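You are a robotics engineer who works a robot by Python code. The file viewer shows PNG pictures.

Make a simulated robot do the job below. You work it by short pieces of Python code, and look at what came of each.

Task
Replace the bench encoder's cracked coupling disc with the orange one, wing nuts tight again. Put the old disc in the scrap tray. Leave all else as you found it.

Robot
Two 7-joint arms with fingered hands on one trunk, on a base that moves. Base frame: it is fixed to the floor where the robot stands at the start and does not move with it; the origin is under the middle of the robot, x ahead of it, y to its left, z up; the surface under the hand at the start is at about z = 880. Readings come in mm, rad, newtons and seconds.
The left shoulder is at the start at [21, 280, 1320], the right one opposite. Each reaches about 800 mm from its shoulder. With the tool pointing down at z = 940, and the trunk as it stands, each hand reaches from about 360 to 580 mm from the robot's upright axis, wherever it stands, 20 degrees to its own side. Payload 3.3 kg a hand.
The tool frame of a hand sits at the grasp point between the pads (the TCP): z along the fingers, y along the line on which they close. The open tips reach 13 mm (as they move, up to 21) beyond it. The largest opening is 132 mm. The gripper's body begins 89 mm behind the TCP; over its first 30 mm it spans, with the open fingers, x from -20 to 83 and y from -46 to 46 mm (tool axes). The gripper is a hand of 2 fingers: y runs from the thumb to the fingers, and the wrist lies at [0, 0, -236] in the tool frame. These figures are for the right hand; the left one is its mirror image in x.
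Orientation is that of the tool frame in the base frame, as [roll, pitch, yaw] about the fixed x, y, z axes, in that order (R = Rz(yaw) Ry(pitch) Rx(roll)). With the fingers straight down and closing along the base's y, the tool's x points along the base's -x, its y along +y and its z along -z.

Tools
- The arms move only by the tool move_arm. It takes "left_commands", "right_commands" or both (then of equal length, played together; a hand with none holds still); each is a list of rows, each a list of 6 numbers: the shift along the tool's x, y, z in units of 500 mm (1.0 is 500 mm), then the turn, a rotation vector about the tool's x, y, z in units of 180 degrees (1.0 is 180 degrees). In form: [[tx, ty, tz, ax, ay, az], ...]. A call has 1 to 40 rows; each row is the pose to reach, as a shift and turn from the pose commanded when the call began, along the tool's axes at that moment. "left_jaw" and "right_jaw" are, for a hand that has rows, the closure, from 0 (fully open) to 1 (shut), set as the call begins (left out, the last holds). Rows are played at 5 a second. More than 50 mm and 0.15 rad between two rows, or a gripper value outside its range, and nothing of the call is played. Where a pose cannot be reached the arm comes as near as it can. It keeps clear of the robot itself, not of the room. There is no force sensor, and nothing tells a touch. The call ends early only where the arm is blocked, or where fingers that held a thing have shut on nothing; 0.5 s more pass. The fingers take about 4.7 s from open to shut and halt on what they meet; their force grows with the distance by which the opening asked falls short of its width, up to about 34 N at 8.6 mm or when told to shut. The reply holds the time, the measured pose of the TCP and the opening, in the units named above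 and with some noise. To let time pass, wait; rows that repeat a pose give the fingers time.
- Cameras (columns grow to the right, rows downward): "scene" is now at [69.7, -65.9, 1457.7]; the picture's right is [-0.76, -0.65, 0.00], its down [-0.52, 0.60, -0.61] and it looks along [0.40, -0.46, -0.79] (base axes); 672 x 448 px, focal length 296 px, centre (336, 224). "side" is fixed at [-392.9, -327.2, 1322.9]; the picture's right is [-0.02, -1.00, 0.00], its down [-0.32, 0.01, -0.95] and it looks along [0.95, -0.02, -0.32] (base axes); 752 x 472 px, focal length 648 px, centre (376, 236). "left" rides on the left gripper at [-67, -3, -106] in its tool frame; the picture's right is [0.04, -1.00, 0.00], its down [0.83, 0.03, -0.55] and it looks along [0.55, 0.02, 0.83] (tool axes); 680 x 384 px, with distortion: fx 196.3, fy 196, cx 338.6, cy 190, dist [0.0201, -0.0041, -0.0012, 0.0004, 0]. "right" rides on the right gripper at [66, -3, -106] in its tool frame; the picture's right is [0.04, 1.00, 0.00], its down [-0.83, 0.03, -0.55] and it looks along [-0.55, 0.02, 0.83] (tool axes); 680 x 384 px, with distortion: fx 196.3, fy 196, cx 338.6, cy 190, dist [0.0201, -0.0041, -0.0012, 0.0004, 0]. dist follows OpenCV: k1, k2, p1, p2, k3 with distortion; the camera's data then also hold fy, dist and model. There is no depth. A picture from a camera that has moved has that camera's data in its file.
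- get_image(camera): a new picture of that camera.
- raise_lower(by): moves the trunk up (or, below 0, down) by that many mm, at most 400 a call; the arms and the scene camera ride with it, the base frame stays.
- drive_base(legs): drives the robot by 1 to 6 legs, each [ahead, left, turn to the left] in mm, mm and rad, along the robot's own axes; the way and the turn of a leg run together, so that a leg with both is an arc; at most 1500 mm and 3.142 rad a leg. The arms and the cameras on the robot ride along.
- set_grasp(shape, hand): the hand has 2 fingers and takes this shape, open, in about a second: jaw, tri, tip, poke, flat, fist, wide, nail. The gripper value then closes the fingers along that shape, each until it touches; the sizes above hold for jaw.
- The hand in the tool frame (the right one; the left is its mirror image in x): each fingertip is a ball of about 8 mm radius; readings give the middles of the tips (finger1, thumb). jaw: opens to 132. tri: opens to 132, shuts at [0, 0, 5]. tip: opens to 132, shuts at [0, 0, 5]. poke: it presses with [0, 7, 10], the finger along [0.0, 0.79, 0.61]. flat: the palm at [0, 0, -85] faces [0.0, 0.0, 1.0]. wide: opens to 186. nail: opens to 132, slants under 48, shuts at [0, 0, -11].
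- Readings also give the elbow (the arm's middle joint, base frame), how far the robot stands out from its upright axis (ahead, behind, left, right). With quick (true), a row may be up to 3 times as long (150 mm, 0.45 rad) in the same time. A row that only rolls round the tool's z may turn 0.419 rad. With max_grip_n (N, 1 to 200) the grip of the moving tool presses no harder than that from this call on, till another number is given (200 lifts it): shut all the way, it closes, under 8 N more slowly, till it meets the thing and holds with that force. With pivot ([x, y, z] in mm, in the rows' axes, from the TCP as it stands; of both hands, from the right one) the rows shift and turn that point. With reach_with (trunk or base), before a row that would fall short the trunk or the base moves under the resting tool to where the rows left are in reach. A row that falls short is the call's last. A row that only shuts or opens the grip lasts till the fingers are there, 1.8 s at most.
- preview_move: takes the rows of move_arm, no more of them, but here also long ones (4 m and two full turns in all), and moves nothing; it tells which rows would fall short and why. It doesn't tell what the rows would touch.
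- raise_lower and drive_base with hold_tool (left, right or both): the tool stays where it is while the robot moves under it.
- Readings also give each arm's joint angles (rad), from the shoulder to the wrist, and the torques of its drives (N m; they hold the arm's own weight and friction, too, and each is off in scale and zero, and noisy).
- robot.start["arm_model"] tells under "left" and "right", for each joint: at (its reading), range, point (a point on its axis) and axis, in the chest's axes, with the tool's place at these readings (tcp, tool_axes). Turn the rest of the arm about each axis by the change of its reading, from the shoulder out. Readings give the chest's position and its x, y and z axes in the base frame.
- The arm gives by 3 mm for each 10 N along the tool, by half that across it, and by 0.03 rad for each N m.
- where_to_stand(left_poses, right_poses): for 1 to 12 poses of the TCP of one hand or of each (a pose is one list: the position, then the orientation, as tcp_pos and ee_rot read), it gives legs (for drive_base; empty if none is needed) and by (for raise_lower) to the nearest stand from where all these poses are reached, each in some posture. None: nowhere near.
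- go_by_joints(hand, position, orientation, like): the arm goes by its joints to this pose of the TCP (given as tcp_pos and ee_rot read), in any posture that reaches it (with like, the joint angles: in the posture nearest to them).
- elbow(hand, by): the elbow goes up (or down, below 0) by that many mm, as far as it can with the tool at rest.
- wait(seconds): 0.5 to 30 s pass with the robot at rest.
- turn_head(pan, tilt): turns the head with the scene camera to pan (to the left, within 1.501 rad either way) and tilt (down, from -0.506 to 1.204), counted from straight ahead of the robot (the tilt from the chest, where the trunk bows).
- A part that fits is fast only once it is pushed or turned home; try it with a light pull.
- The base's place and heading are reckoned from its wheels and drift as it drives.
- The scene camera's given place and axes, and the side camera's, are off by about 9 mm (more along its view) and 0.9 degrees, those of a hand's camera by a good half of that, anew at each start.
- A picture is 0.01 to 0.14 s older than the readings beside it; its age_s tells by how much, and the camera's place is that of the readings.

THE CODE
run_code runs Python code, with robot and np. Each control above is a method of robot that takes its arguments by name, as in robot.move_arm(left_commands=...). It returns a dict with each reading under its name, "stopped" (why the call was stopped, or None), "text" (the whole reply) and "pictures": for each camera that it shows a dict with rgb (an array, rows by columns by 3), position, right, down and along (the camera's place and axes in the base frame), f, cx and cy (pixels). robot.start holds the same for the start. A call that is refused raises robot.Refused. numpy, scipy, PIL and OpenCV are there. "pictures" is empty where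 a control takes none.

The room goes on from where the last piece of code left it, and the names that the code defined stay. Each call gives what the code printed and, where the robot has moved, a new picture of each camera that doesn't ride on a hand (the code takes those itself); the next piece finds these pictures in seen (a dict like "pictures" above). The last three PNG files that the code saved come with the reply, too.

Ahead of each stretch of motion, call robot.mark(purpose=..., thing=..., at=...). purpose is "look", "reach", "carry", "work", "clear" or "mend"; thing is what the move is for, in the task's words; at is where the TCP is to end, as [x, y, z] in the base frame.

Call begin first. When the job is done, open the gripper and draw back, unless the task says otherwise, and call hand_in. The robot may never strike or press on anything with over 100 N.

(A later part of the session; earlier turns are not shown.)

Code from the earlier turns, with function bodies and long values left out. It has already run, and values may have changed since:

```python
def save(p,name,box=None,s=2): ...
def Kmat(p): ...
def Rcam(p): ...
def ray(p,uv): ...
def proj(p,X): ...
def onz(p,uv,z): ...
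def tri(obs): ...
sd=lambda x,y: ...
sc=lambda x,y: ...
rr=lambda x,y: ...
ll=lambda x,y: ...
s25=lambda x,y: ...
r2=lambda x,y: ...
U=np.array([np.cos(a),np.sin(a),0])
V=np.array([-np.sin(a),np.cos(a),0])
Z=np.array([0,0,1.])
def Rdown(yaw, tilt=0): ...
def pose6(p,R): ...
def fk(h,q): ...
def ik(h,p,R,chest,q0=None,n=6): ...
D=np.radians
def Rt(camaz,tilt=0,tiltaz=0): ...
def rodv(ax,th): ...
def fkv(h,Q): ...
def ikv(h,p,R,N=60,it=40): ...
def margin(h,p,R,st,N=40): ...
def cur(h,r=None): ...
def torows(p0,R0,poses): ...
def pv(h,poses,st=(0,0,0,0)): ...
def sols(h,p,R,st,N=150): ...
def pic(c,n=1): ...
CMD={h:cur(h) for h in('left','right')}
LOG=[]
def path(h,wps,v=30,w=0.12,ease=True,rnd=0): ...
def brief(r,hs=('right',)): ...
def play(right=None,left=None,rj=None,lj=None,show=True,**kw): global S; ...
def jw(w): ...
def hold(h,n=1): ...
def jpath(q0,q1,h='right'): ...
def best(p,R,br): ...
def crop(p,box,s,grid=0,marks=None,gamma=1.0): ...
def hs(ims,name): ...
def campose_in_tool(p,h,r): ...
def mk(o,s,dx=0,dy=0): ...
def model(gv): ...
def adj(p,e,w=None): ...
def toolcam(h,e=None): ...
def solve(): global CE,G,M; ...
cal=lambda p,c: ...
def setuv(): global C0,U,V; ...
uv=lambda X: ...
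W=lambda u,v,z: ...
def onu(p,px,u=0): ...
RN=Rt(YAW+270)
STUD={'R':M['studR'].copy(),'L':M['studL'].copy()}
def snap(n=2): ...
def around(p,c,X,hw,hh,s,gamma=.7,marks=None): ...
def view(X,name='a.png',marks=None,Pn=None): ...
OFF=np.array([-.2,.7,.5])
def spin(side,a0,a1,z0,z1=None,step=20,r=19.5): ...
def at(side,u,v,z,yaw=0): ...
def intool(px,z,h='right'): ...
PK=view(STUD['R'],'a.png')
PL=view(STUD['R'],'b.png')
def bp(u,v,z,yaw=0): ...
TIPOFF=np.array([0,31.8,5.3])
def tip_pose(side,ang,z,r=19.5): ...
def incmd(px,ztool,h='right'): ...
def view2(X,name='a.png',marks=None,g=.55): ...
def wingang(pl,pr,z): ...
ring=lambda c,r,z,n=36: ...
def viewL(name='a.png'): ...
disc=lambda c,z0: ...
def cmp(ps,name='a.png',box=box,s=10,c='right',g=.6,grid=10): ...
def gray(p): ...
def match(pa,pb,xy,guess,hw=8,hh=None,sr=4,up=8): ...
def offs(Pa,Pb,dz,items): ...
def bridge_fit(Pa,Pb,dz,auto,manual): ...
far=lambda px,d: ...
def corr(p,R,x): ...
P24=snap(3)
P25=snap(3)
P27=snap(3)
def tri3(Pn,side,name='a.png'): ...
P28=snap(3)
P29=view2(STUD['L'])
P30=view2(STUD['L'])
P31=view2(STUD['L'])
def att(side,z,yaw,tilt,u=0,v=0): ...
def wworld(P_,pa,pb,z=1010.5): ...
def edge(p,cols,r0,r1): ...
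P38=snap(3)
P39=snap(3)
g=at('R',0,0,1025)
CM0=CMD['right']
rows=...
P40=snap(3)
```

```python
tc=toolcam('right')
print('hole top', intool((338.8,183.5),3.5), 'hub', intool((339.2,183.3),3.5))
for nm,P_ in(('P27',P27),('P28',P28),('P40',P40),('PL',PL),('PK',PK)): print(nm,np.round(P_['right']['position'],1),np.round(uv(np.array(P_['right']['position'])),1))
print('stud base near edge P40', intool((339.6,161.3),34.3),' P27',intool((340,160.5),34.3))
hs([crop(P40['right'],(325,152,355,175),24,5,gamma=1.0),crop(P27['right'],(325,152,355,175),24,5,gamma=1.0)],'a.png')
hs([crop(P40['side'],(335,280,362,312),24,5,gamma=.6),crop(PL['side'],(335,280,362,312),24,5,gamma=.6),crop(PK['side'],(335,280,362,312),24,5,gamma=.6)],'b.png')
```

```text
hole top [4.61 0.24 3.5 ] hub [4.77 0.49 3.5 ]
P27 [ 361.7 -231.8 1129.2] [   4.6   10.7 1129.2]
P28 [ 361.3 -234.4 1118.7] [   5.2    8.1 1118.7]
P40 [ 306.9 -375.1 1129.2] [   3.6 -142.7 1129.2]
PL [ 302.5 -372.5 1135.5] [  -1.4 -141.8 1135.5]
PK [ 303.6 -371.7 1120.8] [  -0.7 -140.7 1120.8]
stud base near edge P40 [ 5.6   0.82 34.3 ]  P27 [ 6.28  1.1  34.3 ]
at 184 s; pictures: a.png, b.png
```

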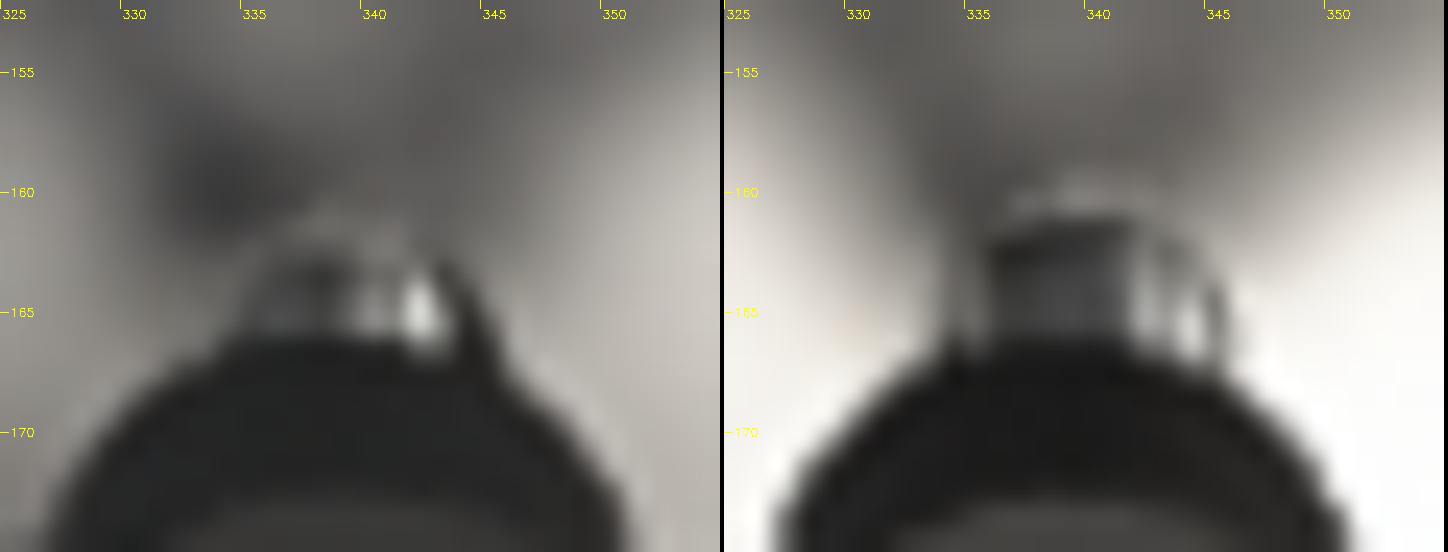

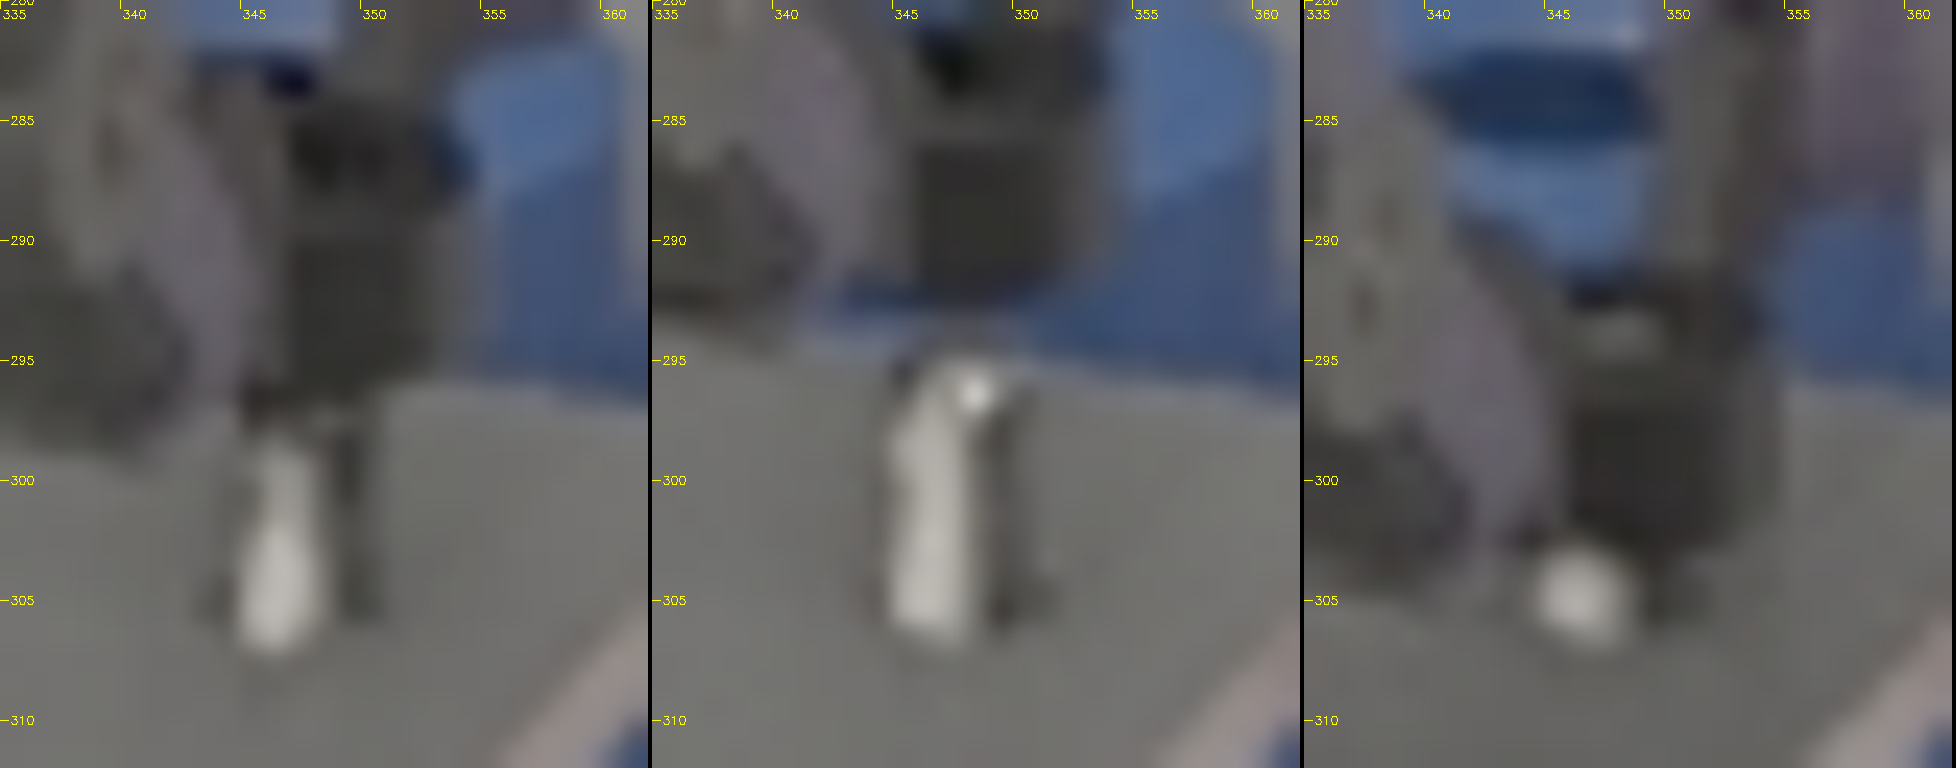

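```python
STUD['R']=STUD['R']-0.3*U+0.7*V
robot.mark(purpose='carry',thing='right wing nut',at=[float(x) for x in at('R',0,0,1013.5)[0]])
play(right=[at('R',0,0,z) for z in (1024,1022,1020,1018,1016,1014.5,1013.5)])
P41=snap(3); tri3(P41,'R','a.png')
cmp([P28,P41],'b.png',(300,130,380,210),9)
hs([crop(P41['side'],(335,280,362,312),24,5,gamma=.6),crop(PK['side'],(335,280,362,312),24,5,gamma=.6)],'c.png')
```

```text
t=185.2 right p=[ 327.6 -309.8 1013.6] dp=[0.48 0.04 0.6 ] drot(deg)=[ 0.04 -0.05  0.02] w=36.2 tips=[[0.1, 25.6, 5.4], [0.2, -26.0, 5.1]]
   q=[1.963, 0.916, -2.084, 2.386, -1.264, 0.014, 0.201] tq=[7.87, -2.65, 3.88, -0.28, 0.47, 0.11, 0.01] chest z=1319.5 stop=None
at 185 s; pictures: scene, side, a.png, b.png, c.png
```

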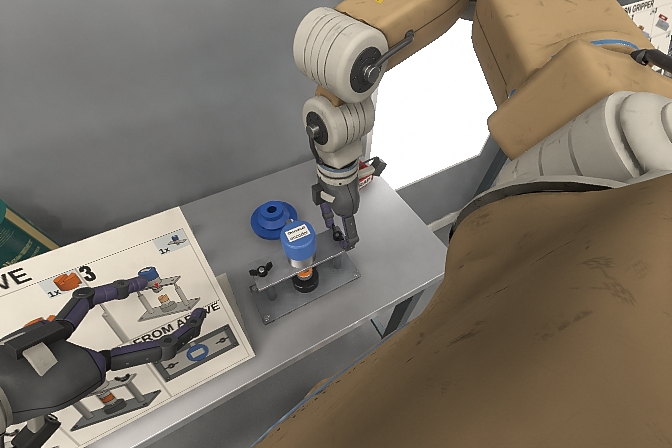

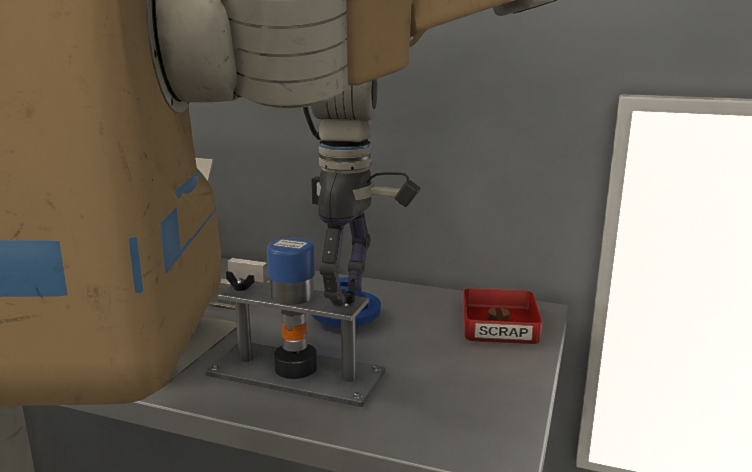

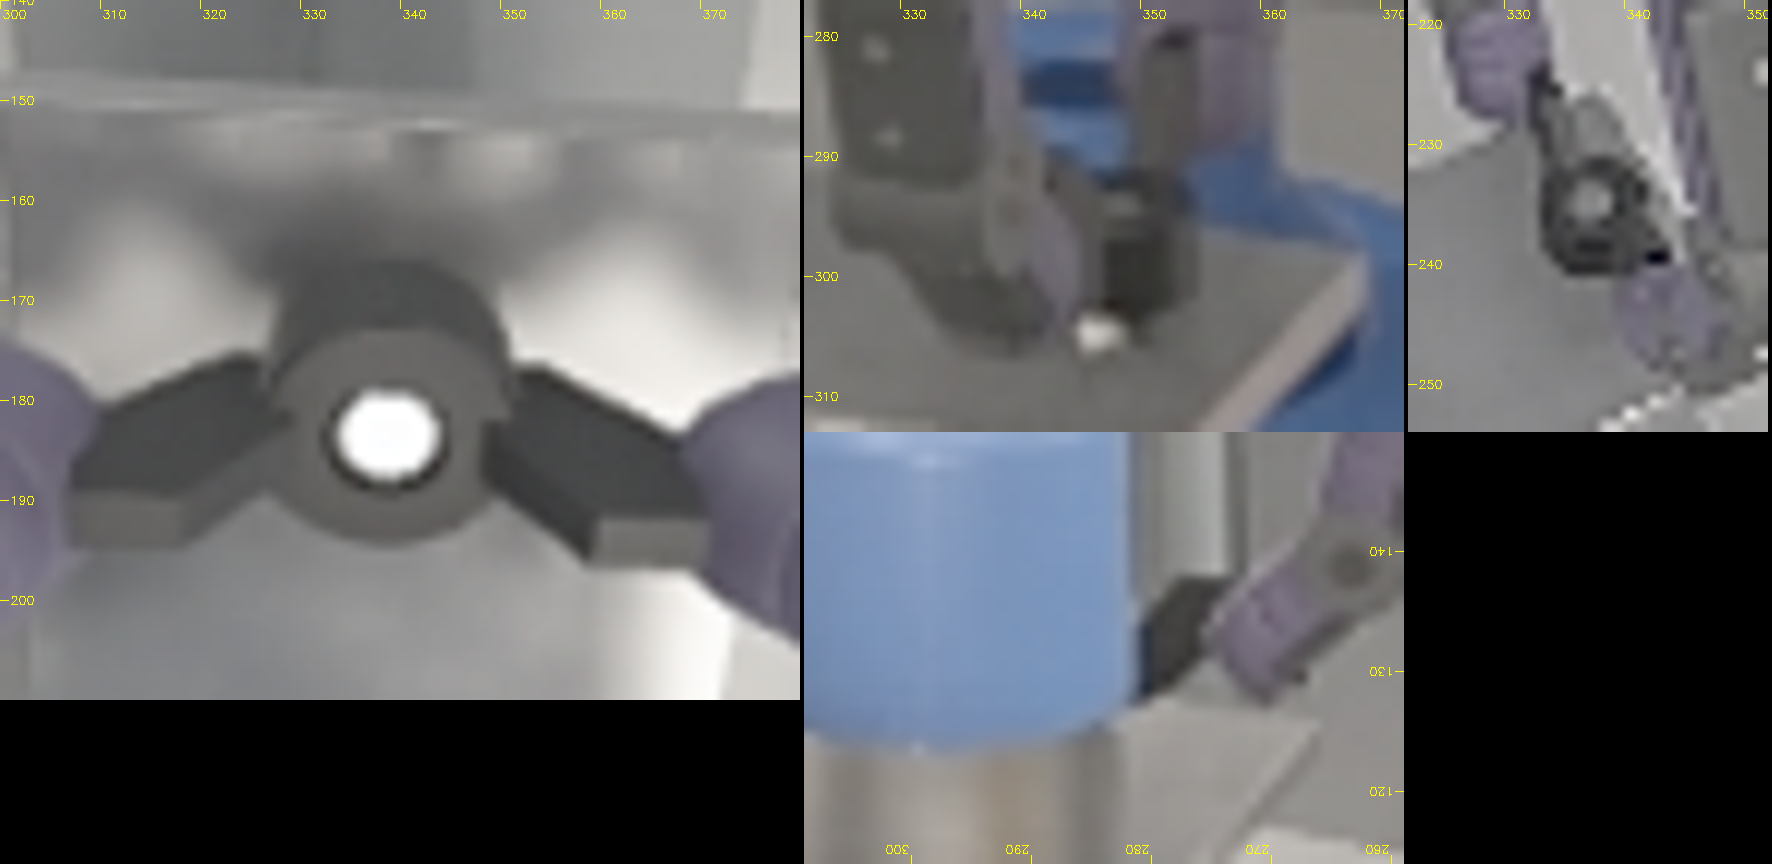

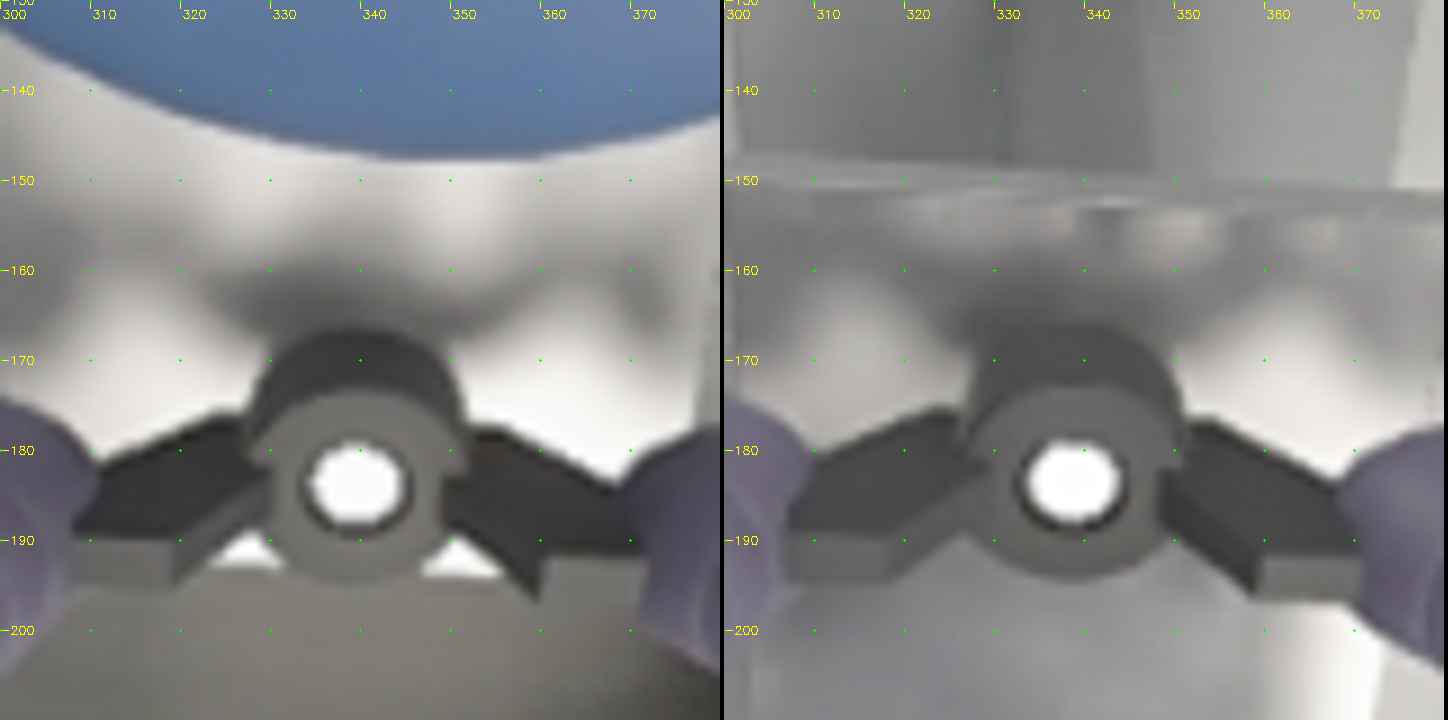

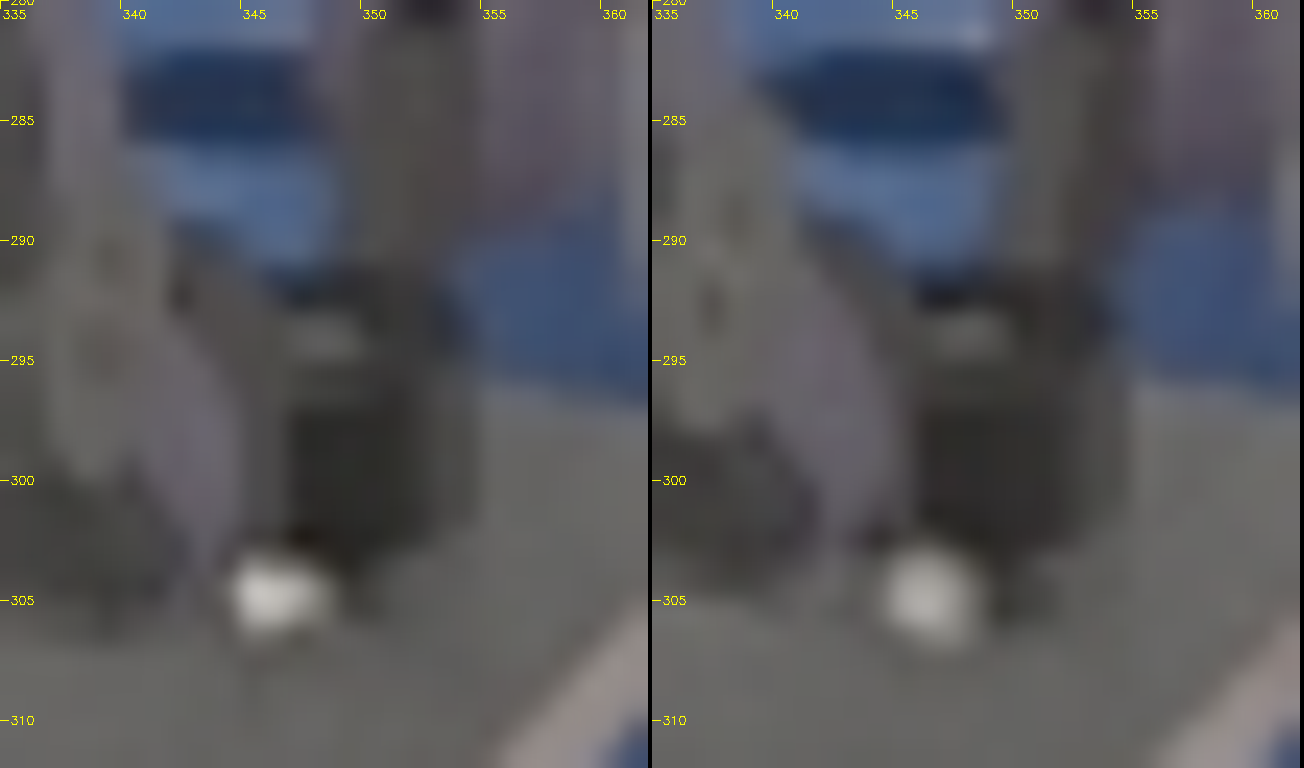

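```python
s='R'
print(RN.as_euler('xyz',degrees=True),at(s,0,0,1013.5)[1].as_euler('xyz',degrees=True),TIPOFF)
rows=[at(s,0,0,1013.5)]*3+[at(s,1,-7,1014.5),at(s,6,-14,1015),tip_pose(s,222,1009.5,19.5),tip_pose(s,208,1009.3,18.5),tip_pose(s,190,1009,18.3)]+spin(s,190,-510,1009,1007.3,26,18.3)
print(len(rows))
robot.mark(purpose='work',thing='right wing nut',at=[float(x) for x in rows[-1][0]])
play(right=rows,rj=jw(48),max_grip_n=200)
P42=view(STUD['R']+3*Z,'a.png')
hs([crop(P42['side'],(325,280,372,312),16,5,gamma=.6),crop(P41['side'],(325,280,372,312),16,5,gamma=.6)],'c.png')
```

```text
[ 180.      0.   -110.55] [ 180.      0.   -110.55] [ 0.  31.8  5.3]
35
t=193.3 right p=[ 338.7 -324.7 1011.1] dp=[-0.15 -0.69 -1.  ] drot(deg)=[ 0.04 -0.05  0.08] w=50.9 tips=[[0.0, 37.4, 6.0], [0.2, -31.9, 5.7]]
   q=[1.965, 0.956, -2.1, 2.321, -1.271, 0.021, 0.098] tq=[9.25, -2.34, 5.02, -0.24, 0.51, 0.07, -0.02] chest z=1319.3 stop=None
at 193 s; pictures: scene, side, a.png, c.png
```

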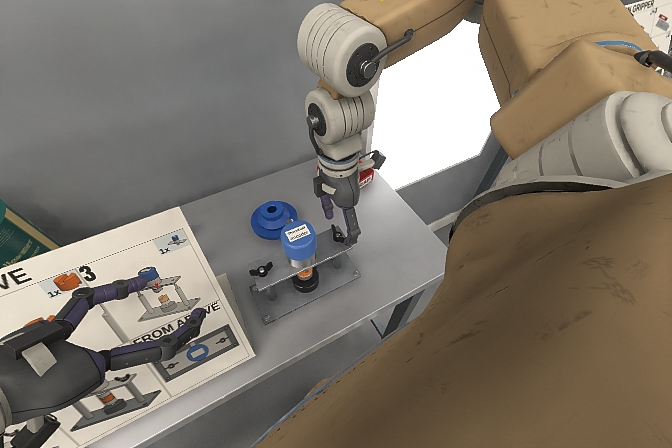

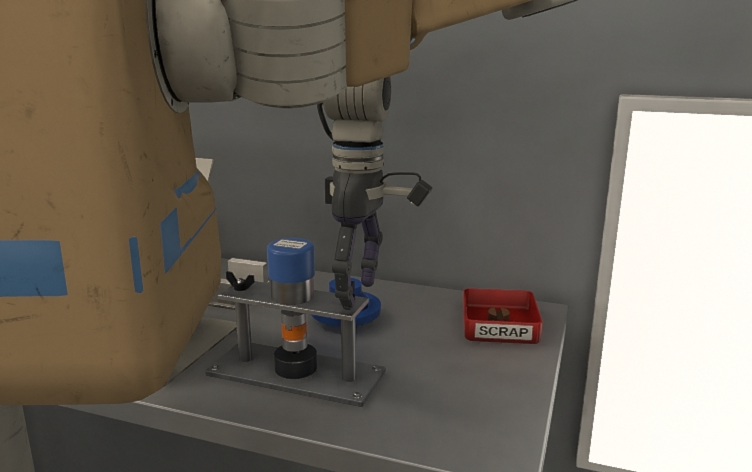

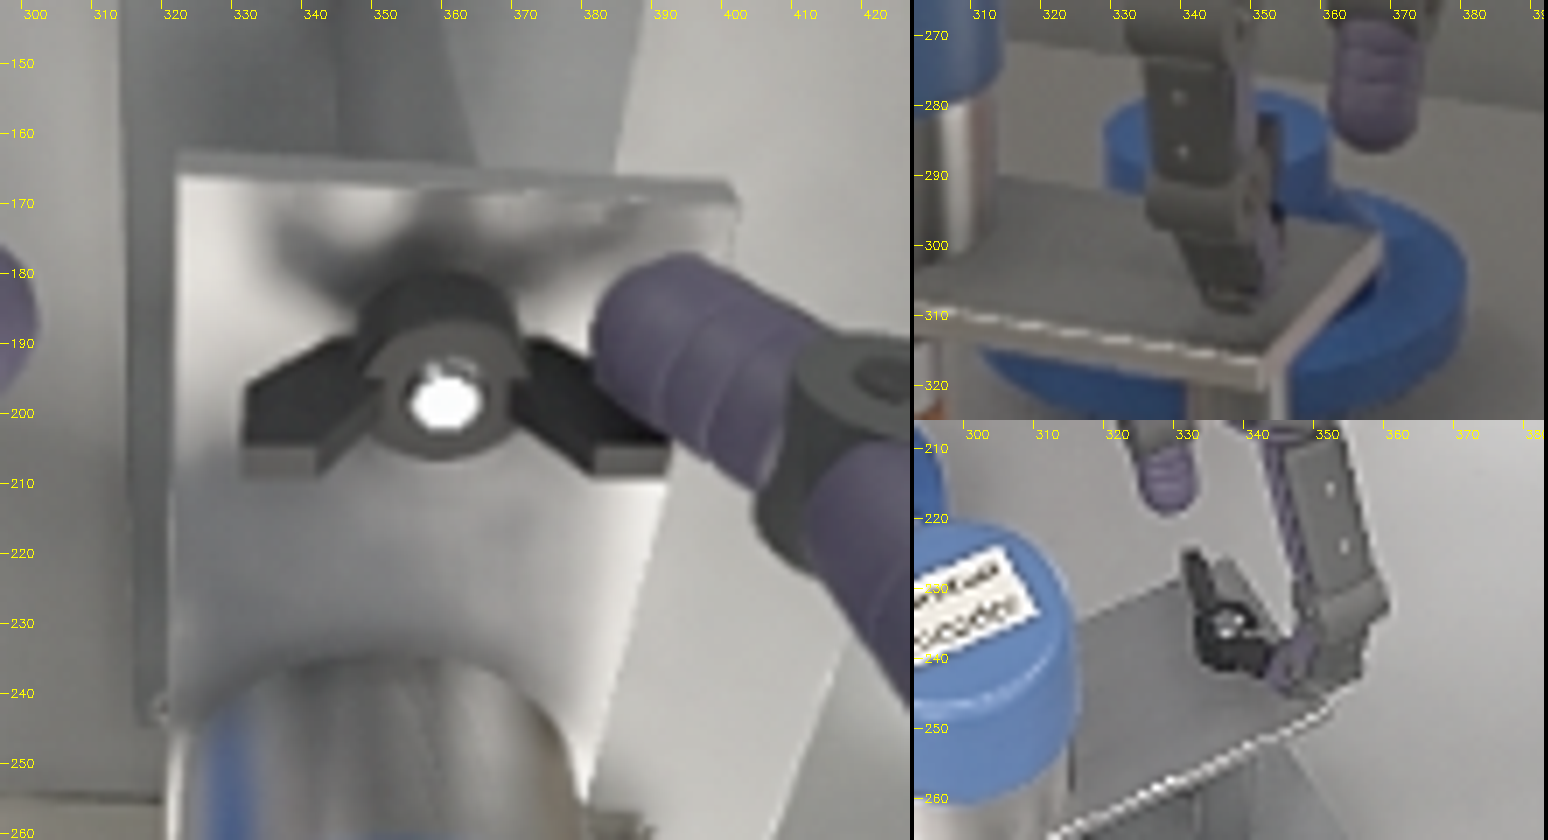

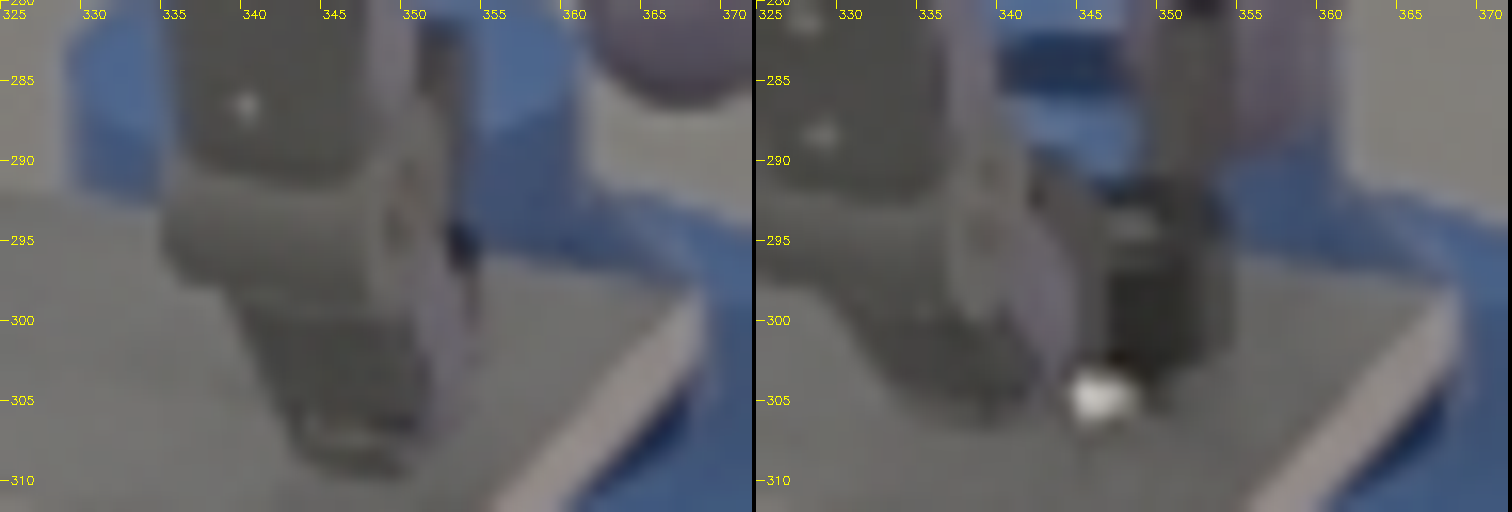

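```python
for i,(c,S_) in enumerate(LOG[-22:]):
    ks=[k for k in S_ if 'right' in k and ('tip' in k or 'width' in k or 'open' in k)]
    if i==0: print(list(S_.keys()))
    print(len(LOG)-22+i,S_.get('time'),np.round(uv(c['right'][0]),1),[S_[k] for k in ks])
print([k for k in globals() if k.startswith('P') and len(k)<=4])
cmp([P29,P42],'a.png',(285,160,425,240),6)
```

```text
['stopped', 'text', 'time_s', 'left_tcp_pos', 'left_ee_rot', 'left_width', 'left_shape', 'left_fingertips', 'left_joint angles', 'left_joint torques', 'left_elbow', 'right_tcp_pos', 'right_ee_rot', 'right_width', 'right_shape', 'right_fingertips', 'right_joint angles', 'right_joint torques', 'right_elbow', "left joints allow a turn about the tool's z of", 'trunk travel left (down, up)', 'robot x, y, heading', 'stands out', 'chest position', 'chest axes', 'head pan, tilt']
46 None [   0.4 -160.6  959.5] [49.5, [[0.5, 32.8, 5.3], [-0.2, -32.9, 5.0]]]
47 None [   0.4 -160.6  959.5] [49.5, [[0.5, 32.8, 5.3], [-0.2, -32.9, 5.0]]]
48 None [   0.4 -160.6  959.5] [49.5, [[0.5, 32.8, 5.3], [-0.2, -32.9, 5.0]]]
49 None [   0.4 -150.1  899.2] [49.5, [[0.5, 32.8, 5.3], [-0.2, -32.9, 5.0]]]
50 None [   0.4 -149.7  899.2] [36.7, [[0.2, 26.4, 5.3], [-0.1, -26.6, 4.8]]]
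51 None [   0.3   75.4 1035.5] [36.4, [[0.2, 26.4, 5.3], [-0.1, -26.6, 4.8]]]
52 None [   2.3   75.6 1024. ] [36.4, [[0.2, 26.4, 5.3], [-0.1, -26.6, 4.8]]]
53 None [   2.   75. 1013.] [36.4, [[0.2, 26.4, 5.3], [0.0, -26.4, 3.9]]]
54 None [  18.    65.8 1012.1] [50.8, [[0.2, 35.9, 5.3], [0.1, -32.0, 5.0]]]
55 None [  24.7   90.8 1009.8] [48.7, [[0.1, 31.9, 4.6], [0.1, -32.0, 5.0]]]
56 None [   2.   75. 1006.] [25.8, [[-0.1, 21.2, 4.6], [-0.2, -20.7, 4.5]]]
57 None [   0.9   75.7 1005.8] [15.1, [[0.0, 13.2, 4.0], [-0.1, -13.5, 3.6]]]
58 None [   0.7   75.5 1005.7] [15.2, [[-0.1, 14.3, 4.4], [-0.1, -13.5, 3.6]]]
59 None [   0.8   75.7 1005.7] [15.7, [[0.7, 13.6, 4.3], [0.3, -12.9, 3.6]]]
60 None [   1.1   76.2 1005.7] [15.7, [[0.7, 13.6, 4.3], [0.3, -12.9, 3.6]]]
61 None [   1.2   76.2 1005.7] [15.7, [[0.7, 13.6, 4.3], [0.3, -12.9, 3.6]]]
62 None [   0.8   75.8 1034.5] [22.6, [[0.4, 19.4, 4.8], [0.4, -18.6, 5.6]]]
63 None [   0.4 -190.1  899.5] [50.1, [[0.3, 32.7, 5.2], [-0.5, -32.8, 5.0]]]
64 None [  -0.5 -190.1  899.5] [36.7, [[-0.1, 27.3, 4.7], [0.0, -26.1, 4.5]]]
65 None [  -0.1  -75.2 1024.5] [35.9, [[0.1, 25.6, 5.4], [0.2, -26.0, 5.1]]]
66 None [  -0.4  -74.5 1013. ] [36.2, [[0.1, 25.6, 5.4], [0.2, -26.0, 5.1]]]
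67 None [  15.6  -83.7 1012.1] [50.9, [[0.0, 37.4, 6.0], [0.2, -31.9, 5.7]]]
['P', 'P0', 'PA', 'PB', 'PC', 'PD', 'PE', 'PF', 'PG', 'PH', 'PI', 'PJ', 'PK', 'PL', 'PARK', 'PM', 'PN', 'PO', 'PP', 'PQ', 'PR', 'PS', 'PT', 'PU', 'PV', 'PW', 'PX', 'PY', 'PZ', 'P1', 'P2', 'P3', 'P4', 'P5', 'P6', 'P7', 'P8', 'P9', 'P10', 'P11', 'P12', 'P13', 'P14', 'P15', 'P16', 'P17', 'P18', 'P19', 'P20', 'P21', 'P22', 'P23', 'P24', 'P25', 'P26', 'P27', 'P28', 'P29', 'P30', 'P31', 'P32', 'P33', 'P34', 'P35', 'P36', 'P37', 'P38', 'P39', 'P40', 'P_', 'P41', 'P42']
at 193 s; pictures: a.png
```

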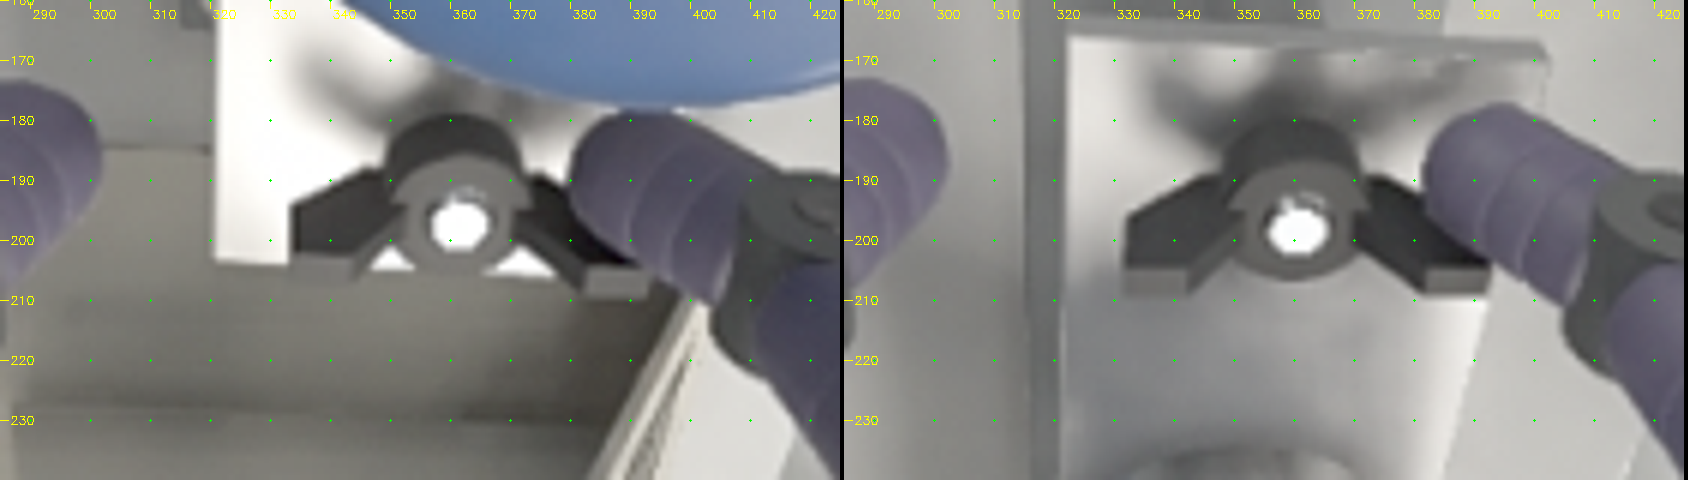

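```python
n=29; rows=[]
for k in range(1,n+1):
    a_=-510+(-1240+510)*k/n; z_=1007.3+(1005-1007.3)*k/n
    rows.append(tip_pose(s,a_,z_,18.3-1.2*max(0,-np.cos(D(a_)))))
rows+=[tip_pose(s,-1254,1005,17.1)]
robot.mark(purpose='work',thing='right wing nut',at=[float(x) for x in rows[-1][0]])
play(right=rows)
P43=view(STUD['R']+3*Z,'a.png')
cmp([P30,P43],'b.png',(300,140,425,225),7)
```

```text
t=199.8 right p=[ 340.4 -315.1 1007.7] dp=[ 0.05  1.61 -2.1 ] drot(deg)=[ 0.04 -0.05  0.08] w=50.9 tips=[[0.0, 37.4, 6.0], [0.2, -31.9, 5.7]]
   q=[1.96, 0.922, -2.108, 2.318, -1.25, 0.016, 0.124] tq=[9.56, -2.29, 5.18, -1.06, 0.78, -0.15, 0.01] chest z=1318.0 stop=None
at 200 s; pictures: scene, side, a.png, b.png
```

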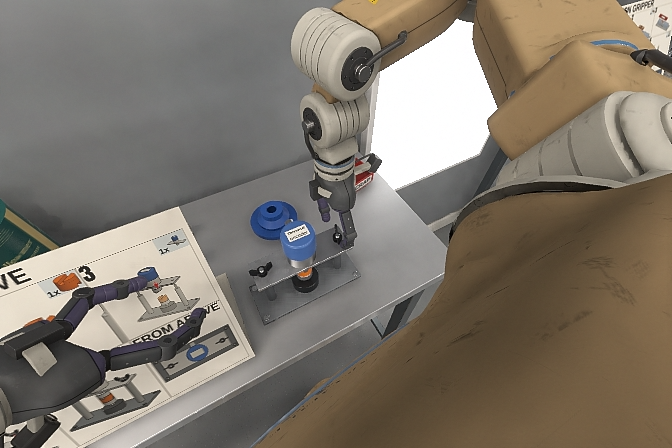

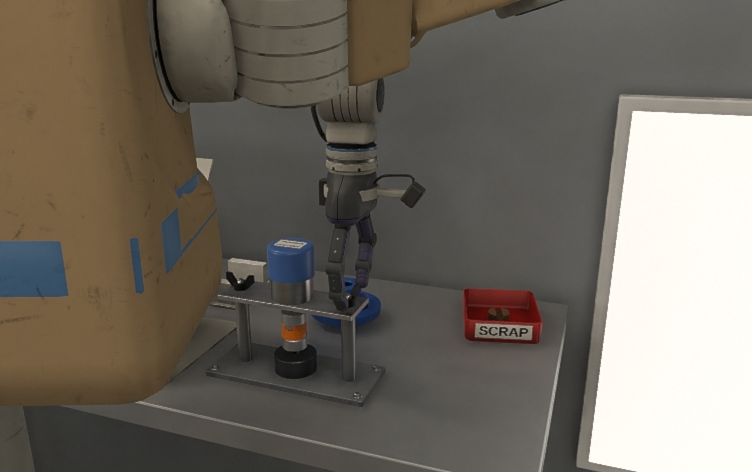

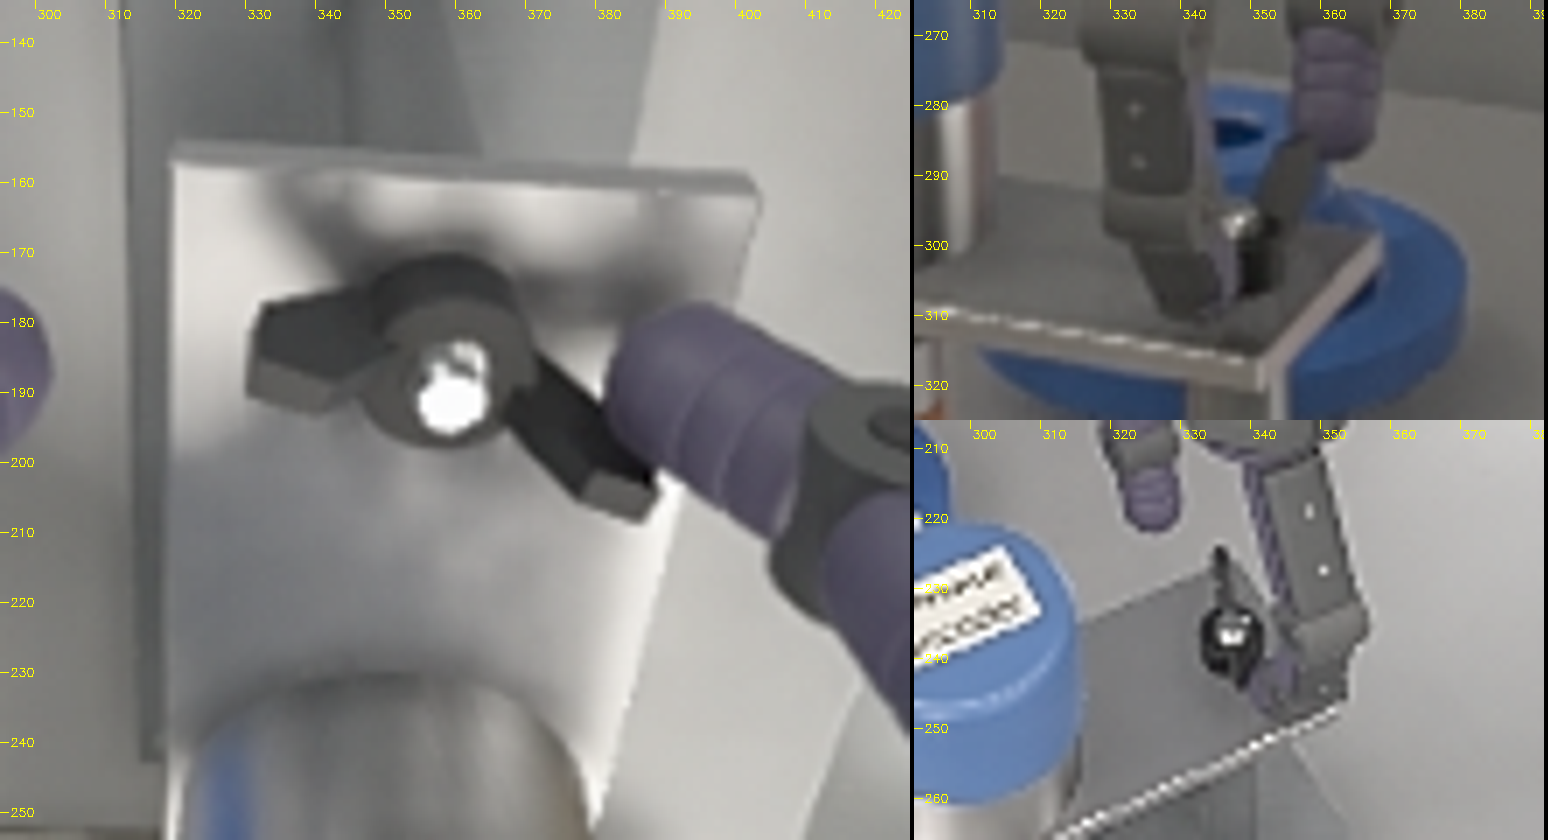

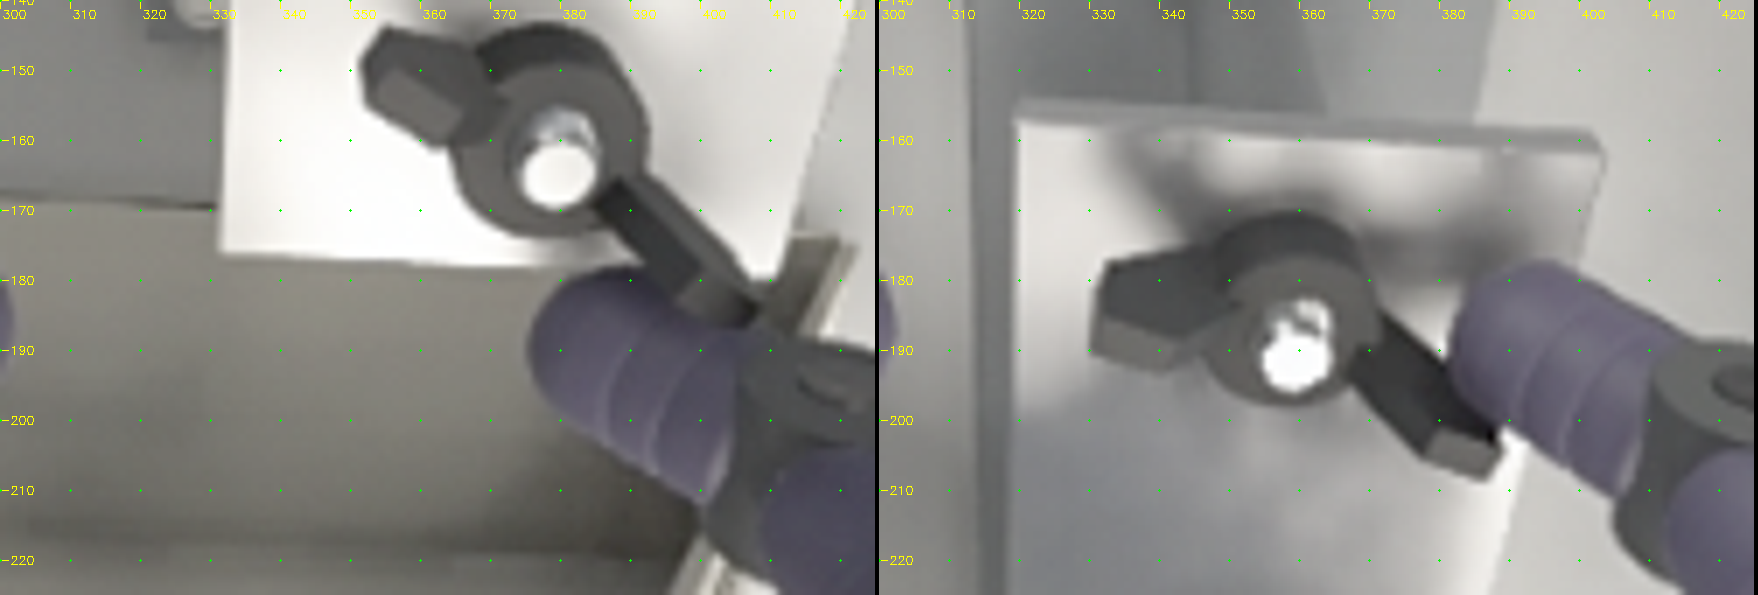

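```python
print(wworld(P43,(330.5,188),(387.5,206)))
print('stud in cmd', uv(incmd((359.3,191.3),1007.7-1002.3)+OFF), uv(STUD['R']))
y0=27
g=at(s,0,0,1006.3,y0)
robot.mark(purpose='reach',thing='right wing nut',at=[float(x) for x in g[0]])
rows=[at(s,13.2,-1.6,1009.8,3),at(s,10,-1.0,1009,9),at(s,6.5,-0.5,1008,15),at(s,3.2,0,1007.2,21),at(s,1,0,1006.5,25),g]
play(right=rows,rj=jw(26))
P44=view(STUD['R']+3*Z,'a.png')
cmp([P31,P44],'b.png',(295,145,385,220),9)
```

```text
(np.float64(161.82325722857067), np.float64(39.58949173267919))
stud in cmd [  -0.19  -73.69 1004.9 ] [  -0.8   -73.92 1001.38]
t=201.5 right p=[ 325.9 -310.5 1005.6] dp=[-1.22 -0.66 -0.2 ] drot(deg)=[ 0.05  0.04 -0.05] w=27.5 tips=[[0.5, 22.0, 4.8], [0.2, -22.8, 5.0]]
   q=[1.965, 0.906, -2.131, 2.379, -1.229, -0.012, -0.279] tq=[8.54, -2.81, 4.05, -0.67, 0.19, -0.14, -0.02] chest z=1319.1 stop=None
at 201 s; pictures: scene, side, a.png, b.png
```

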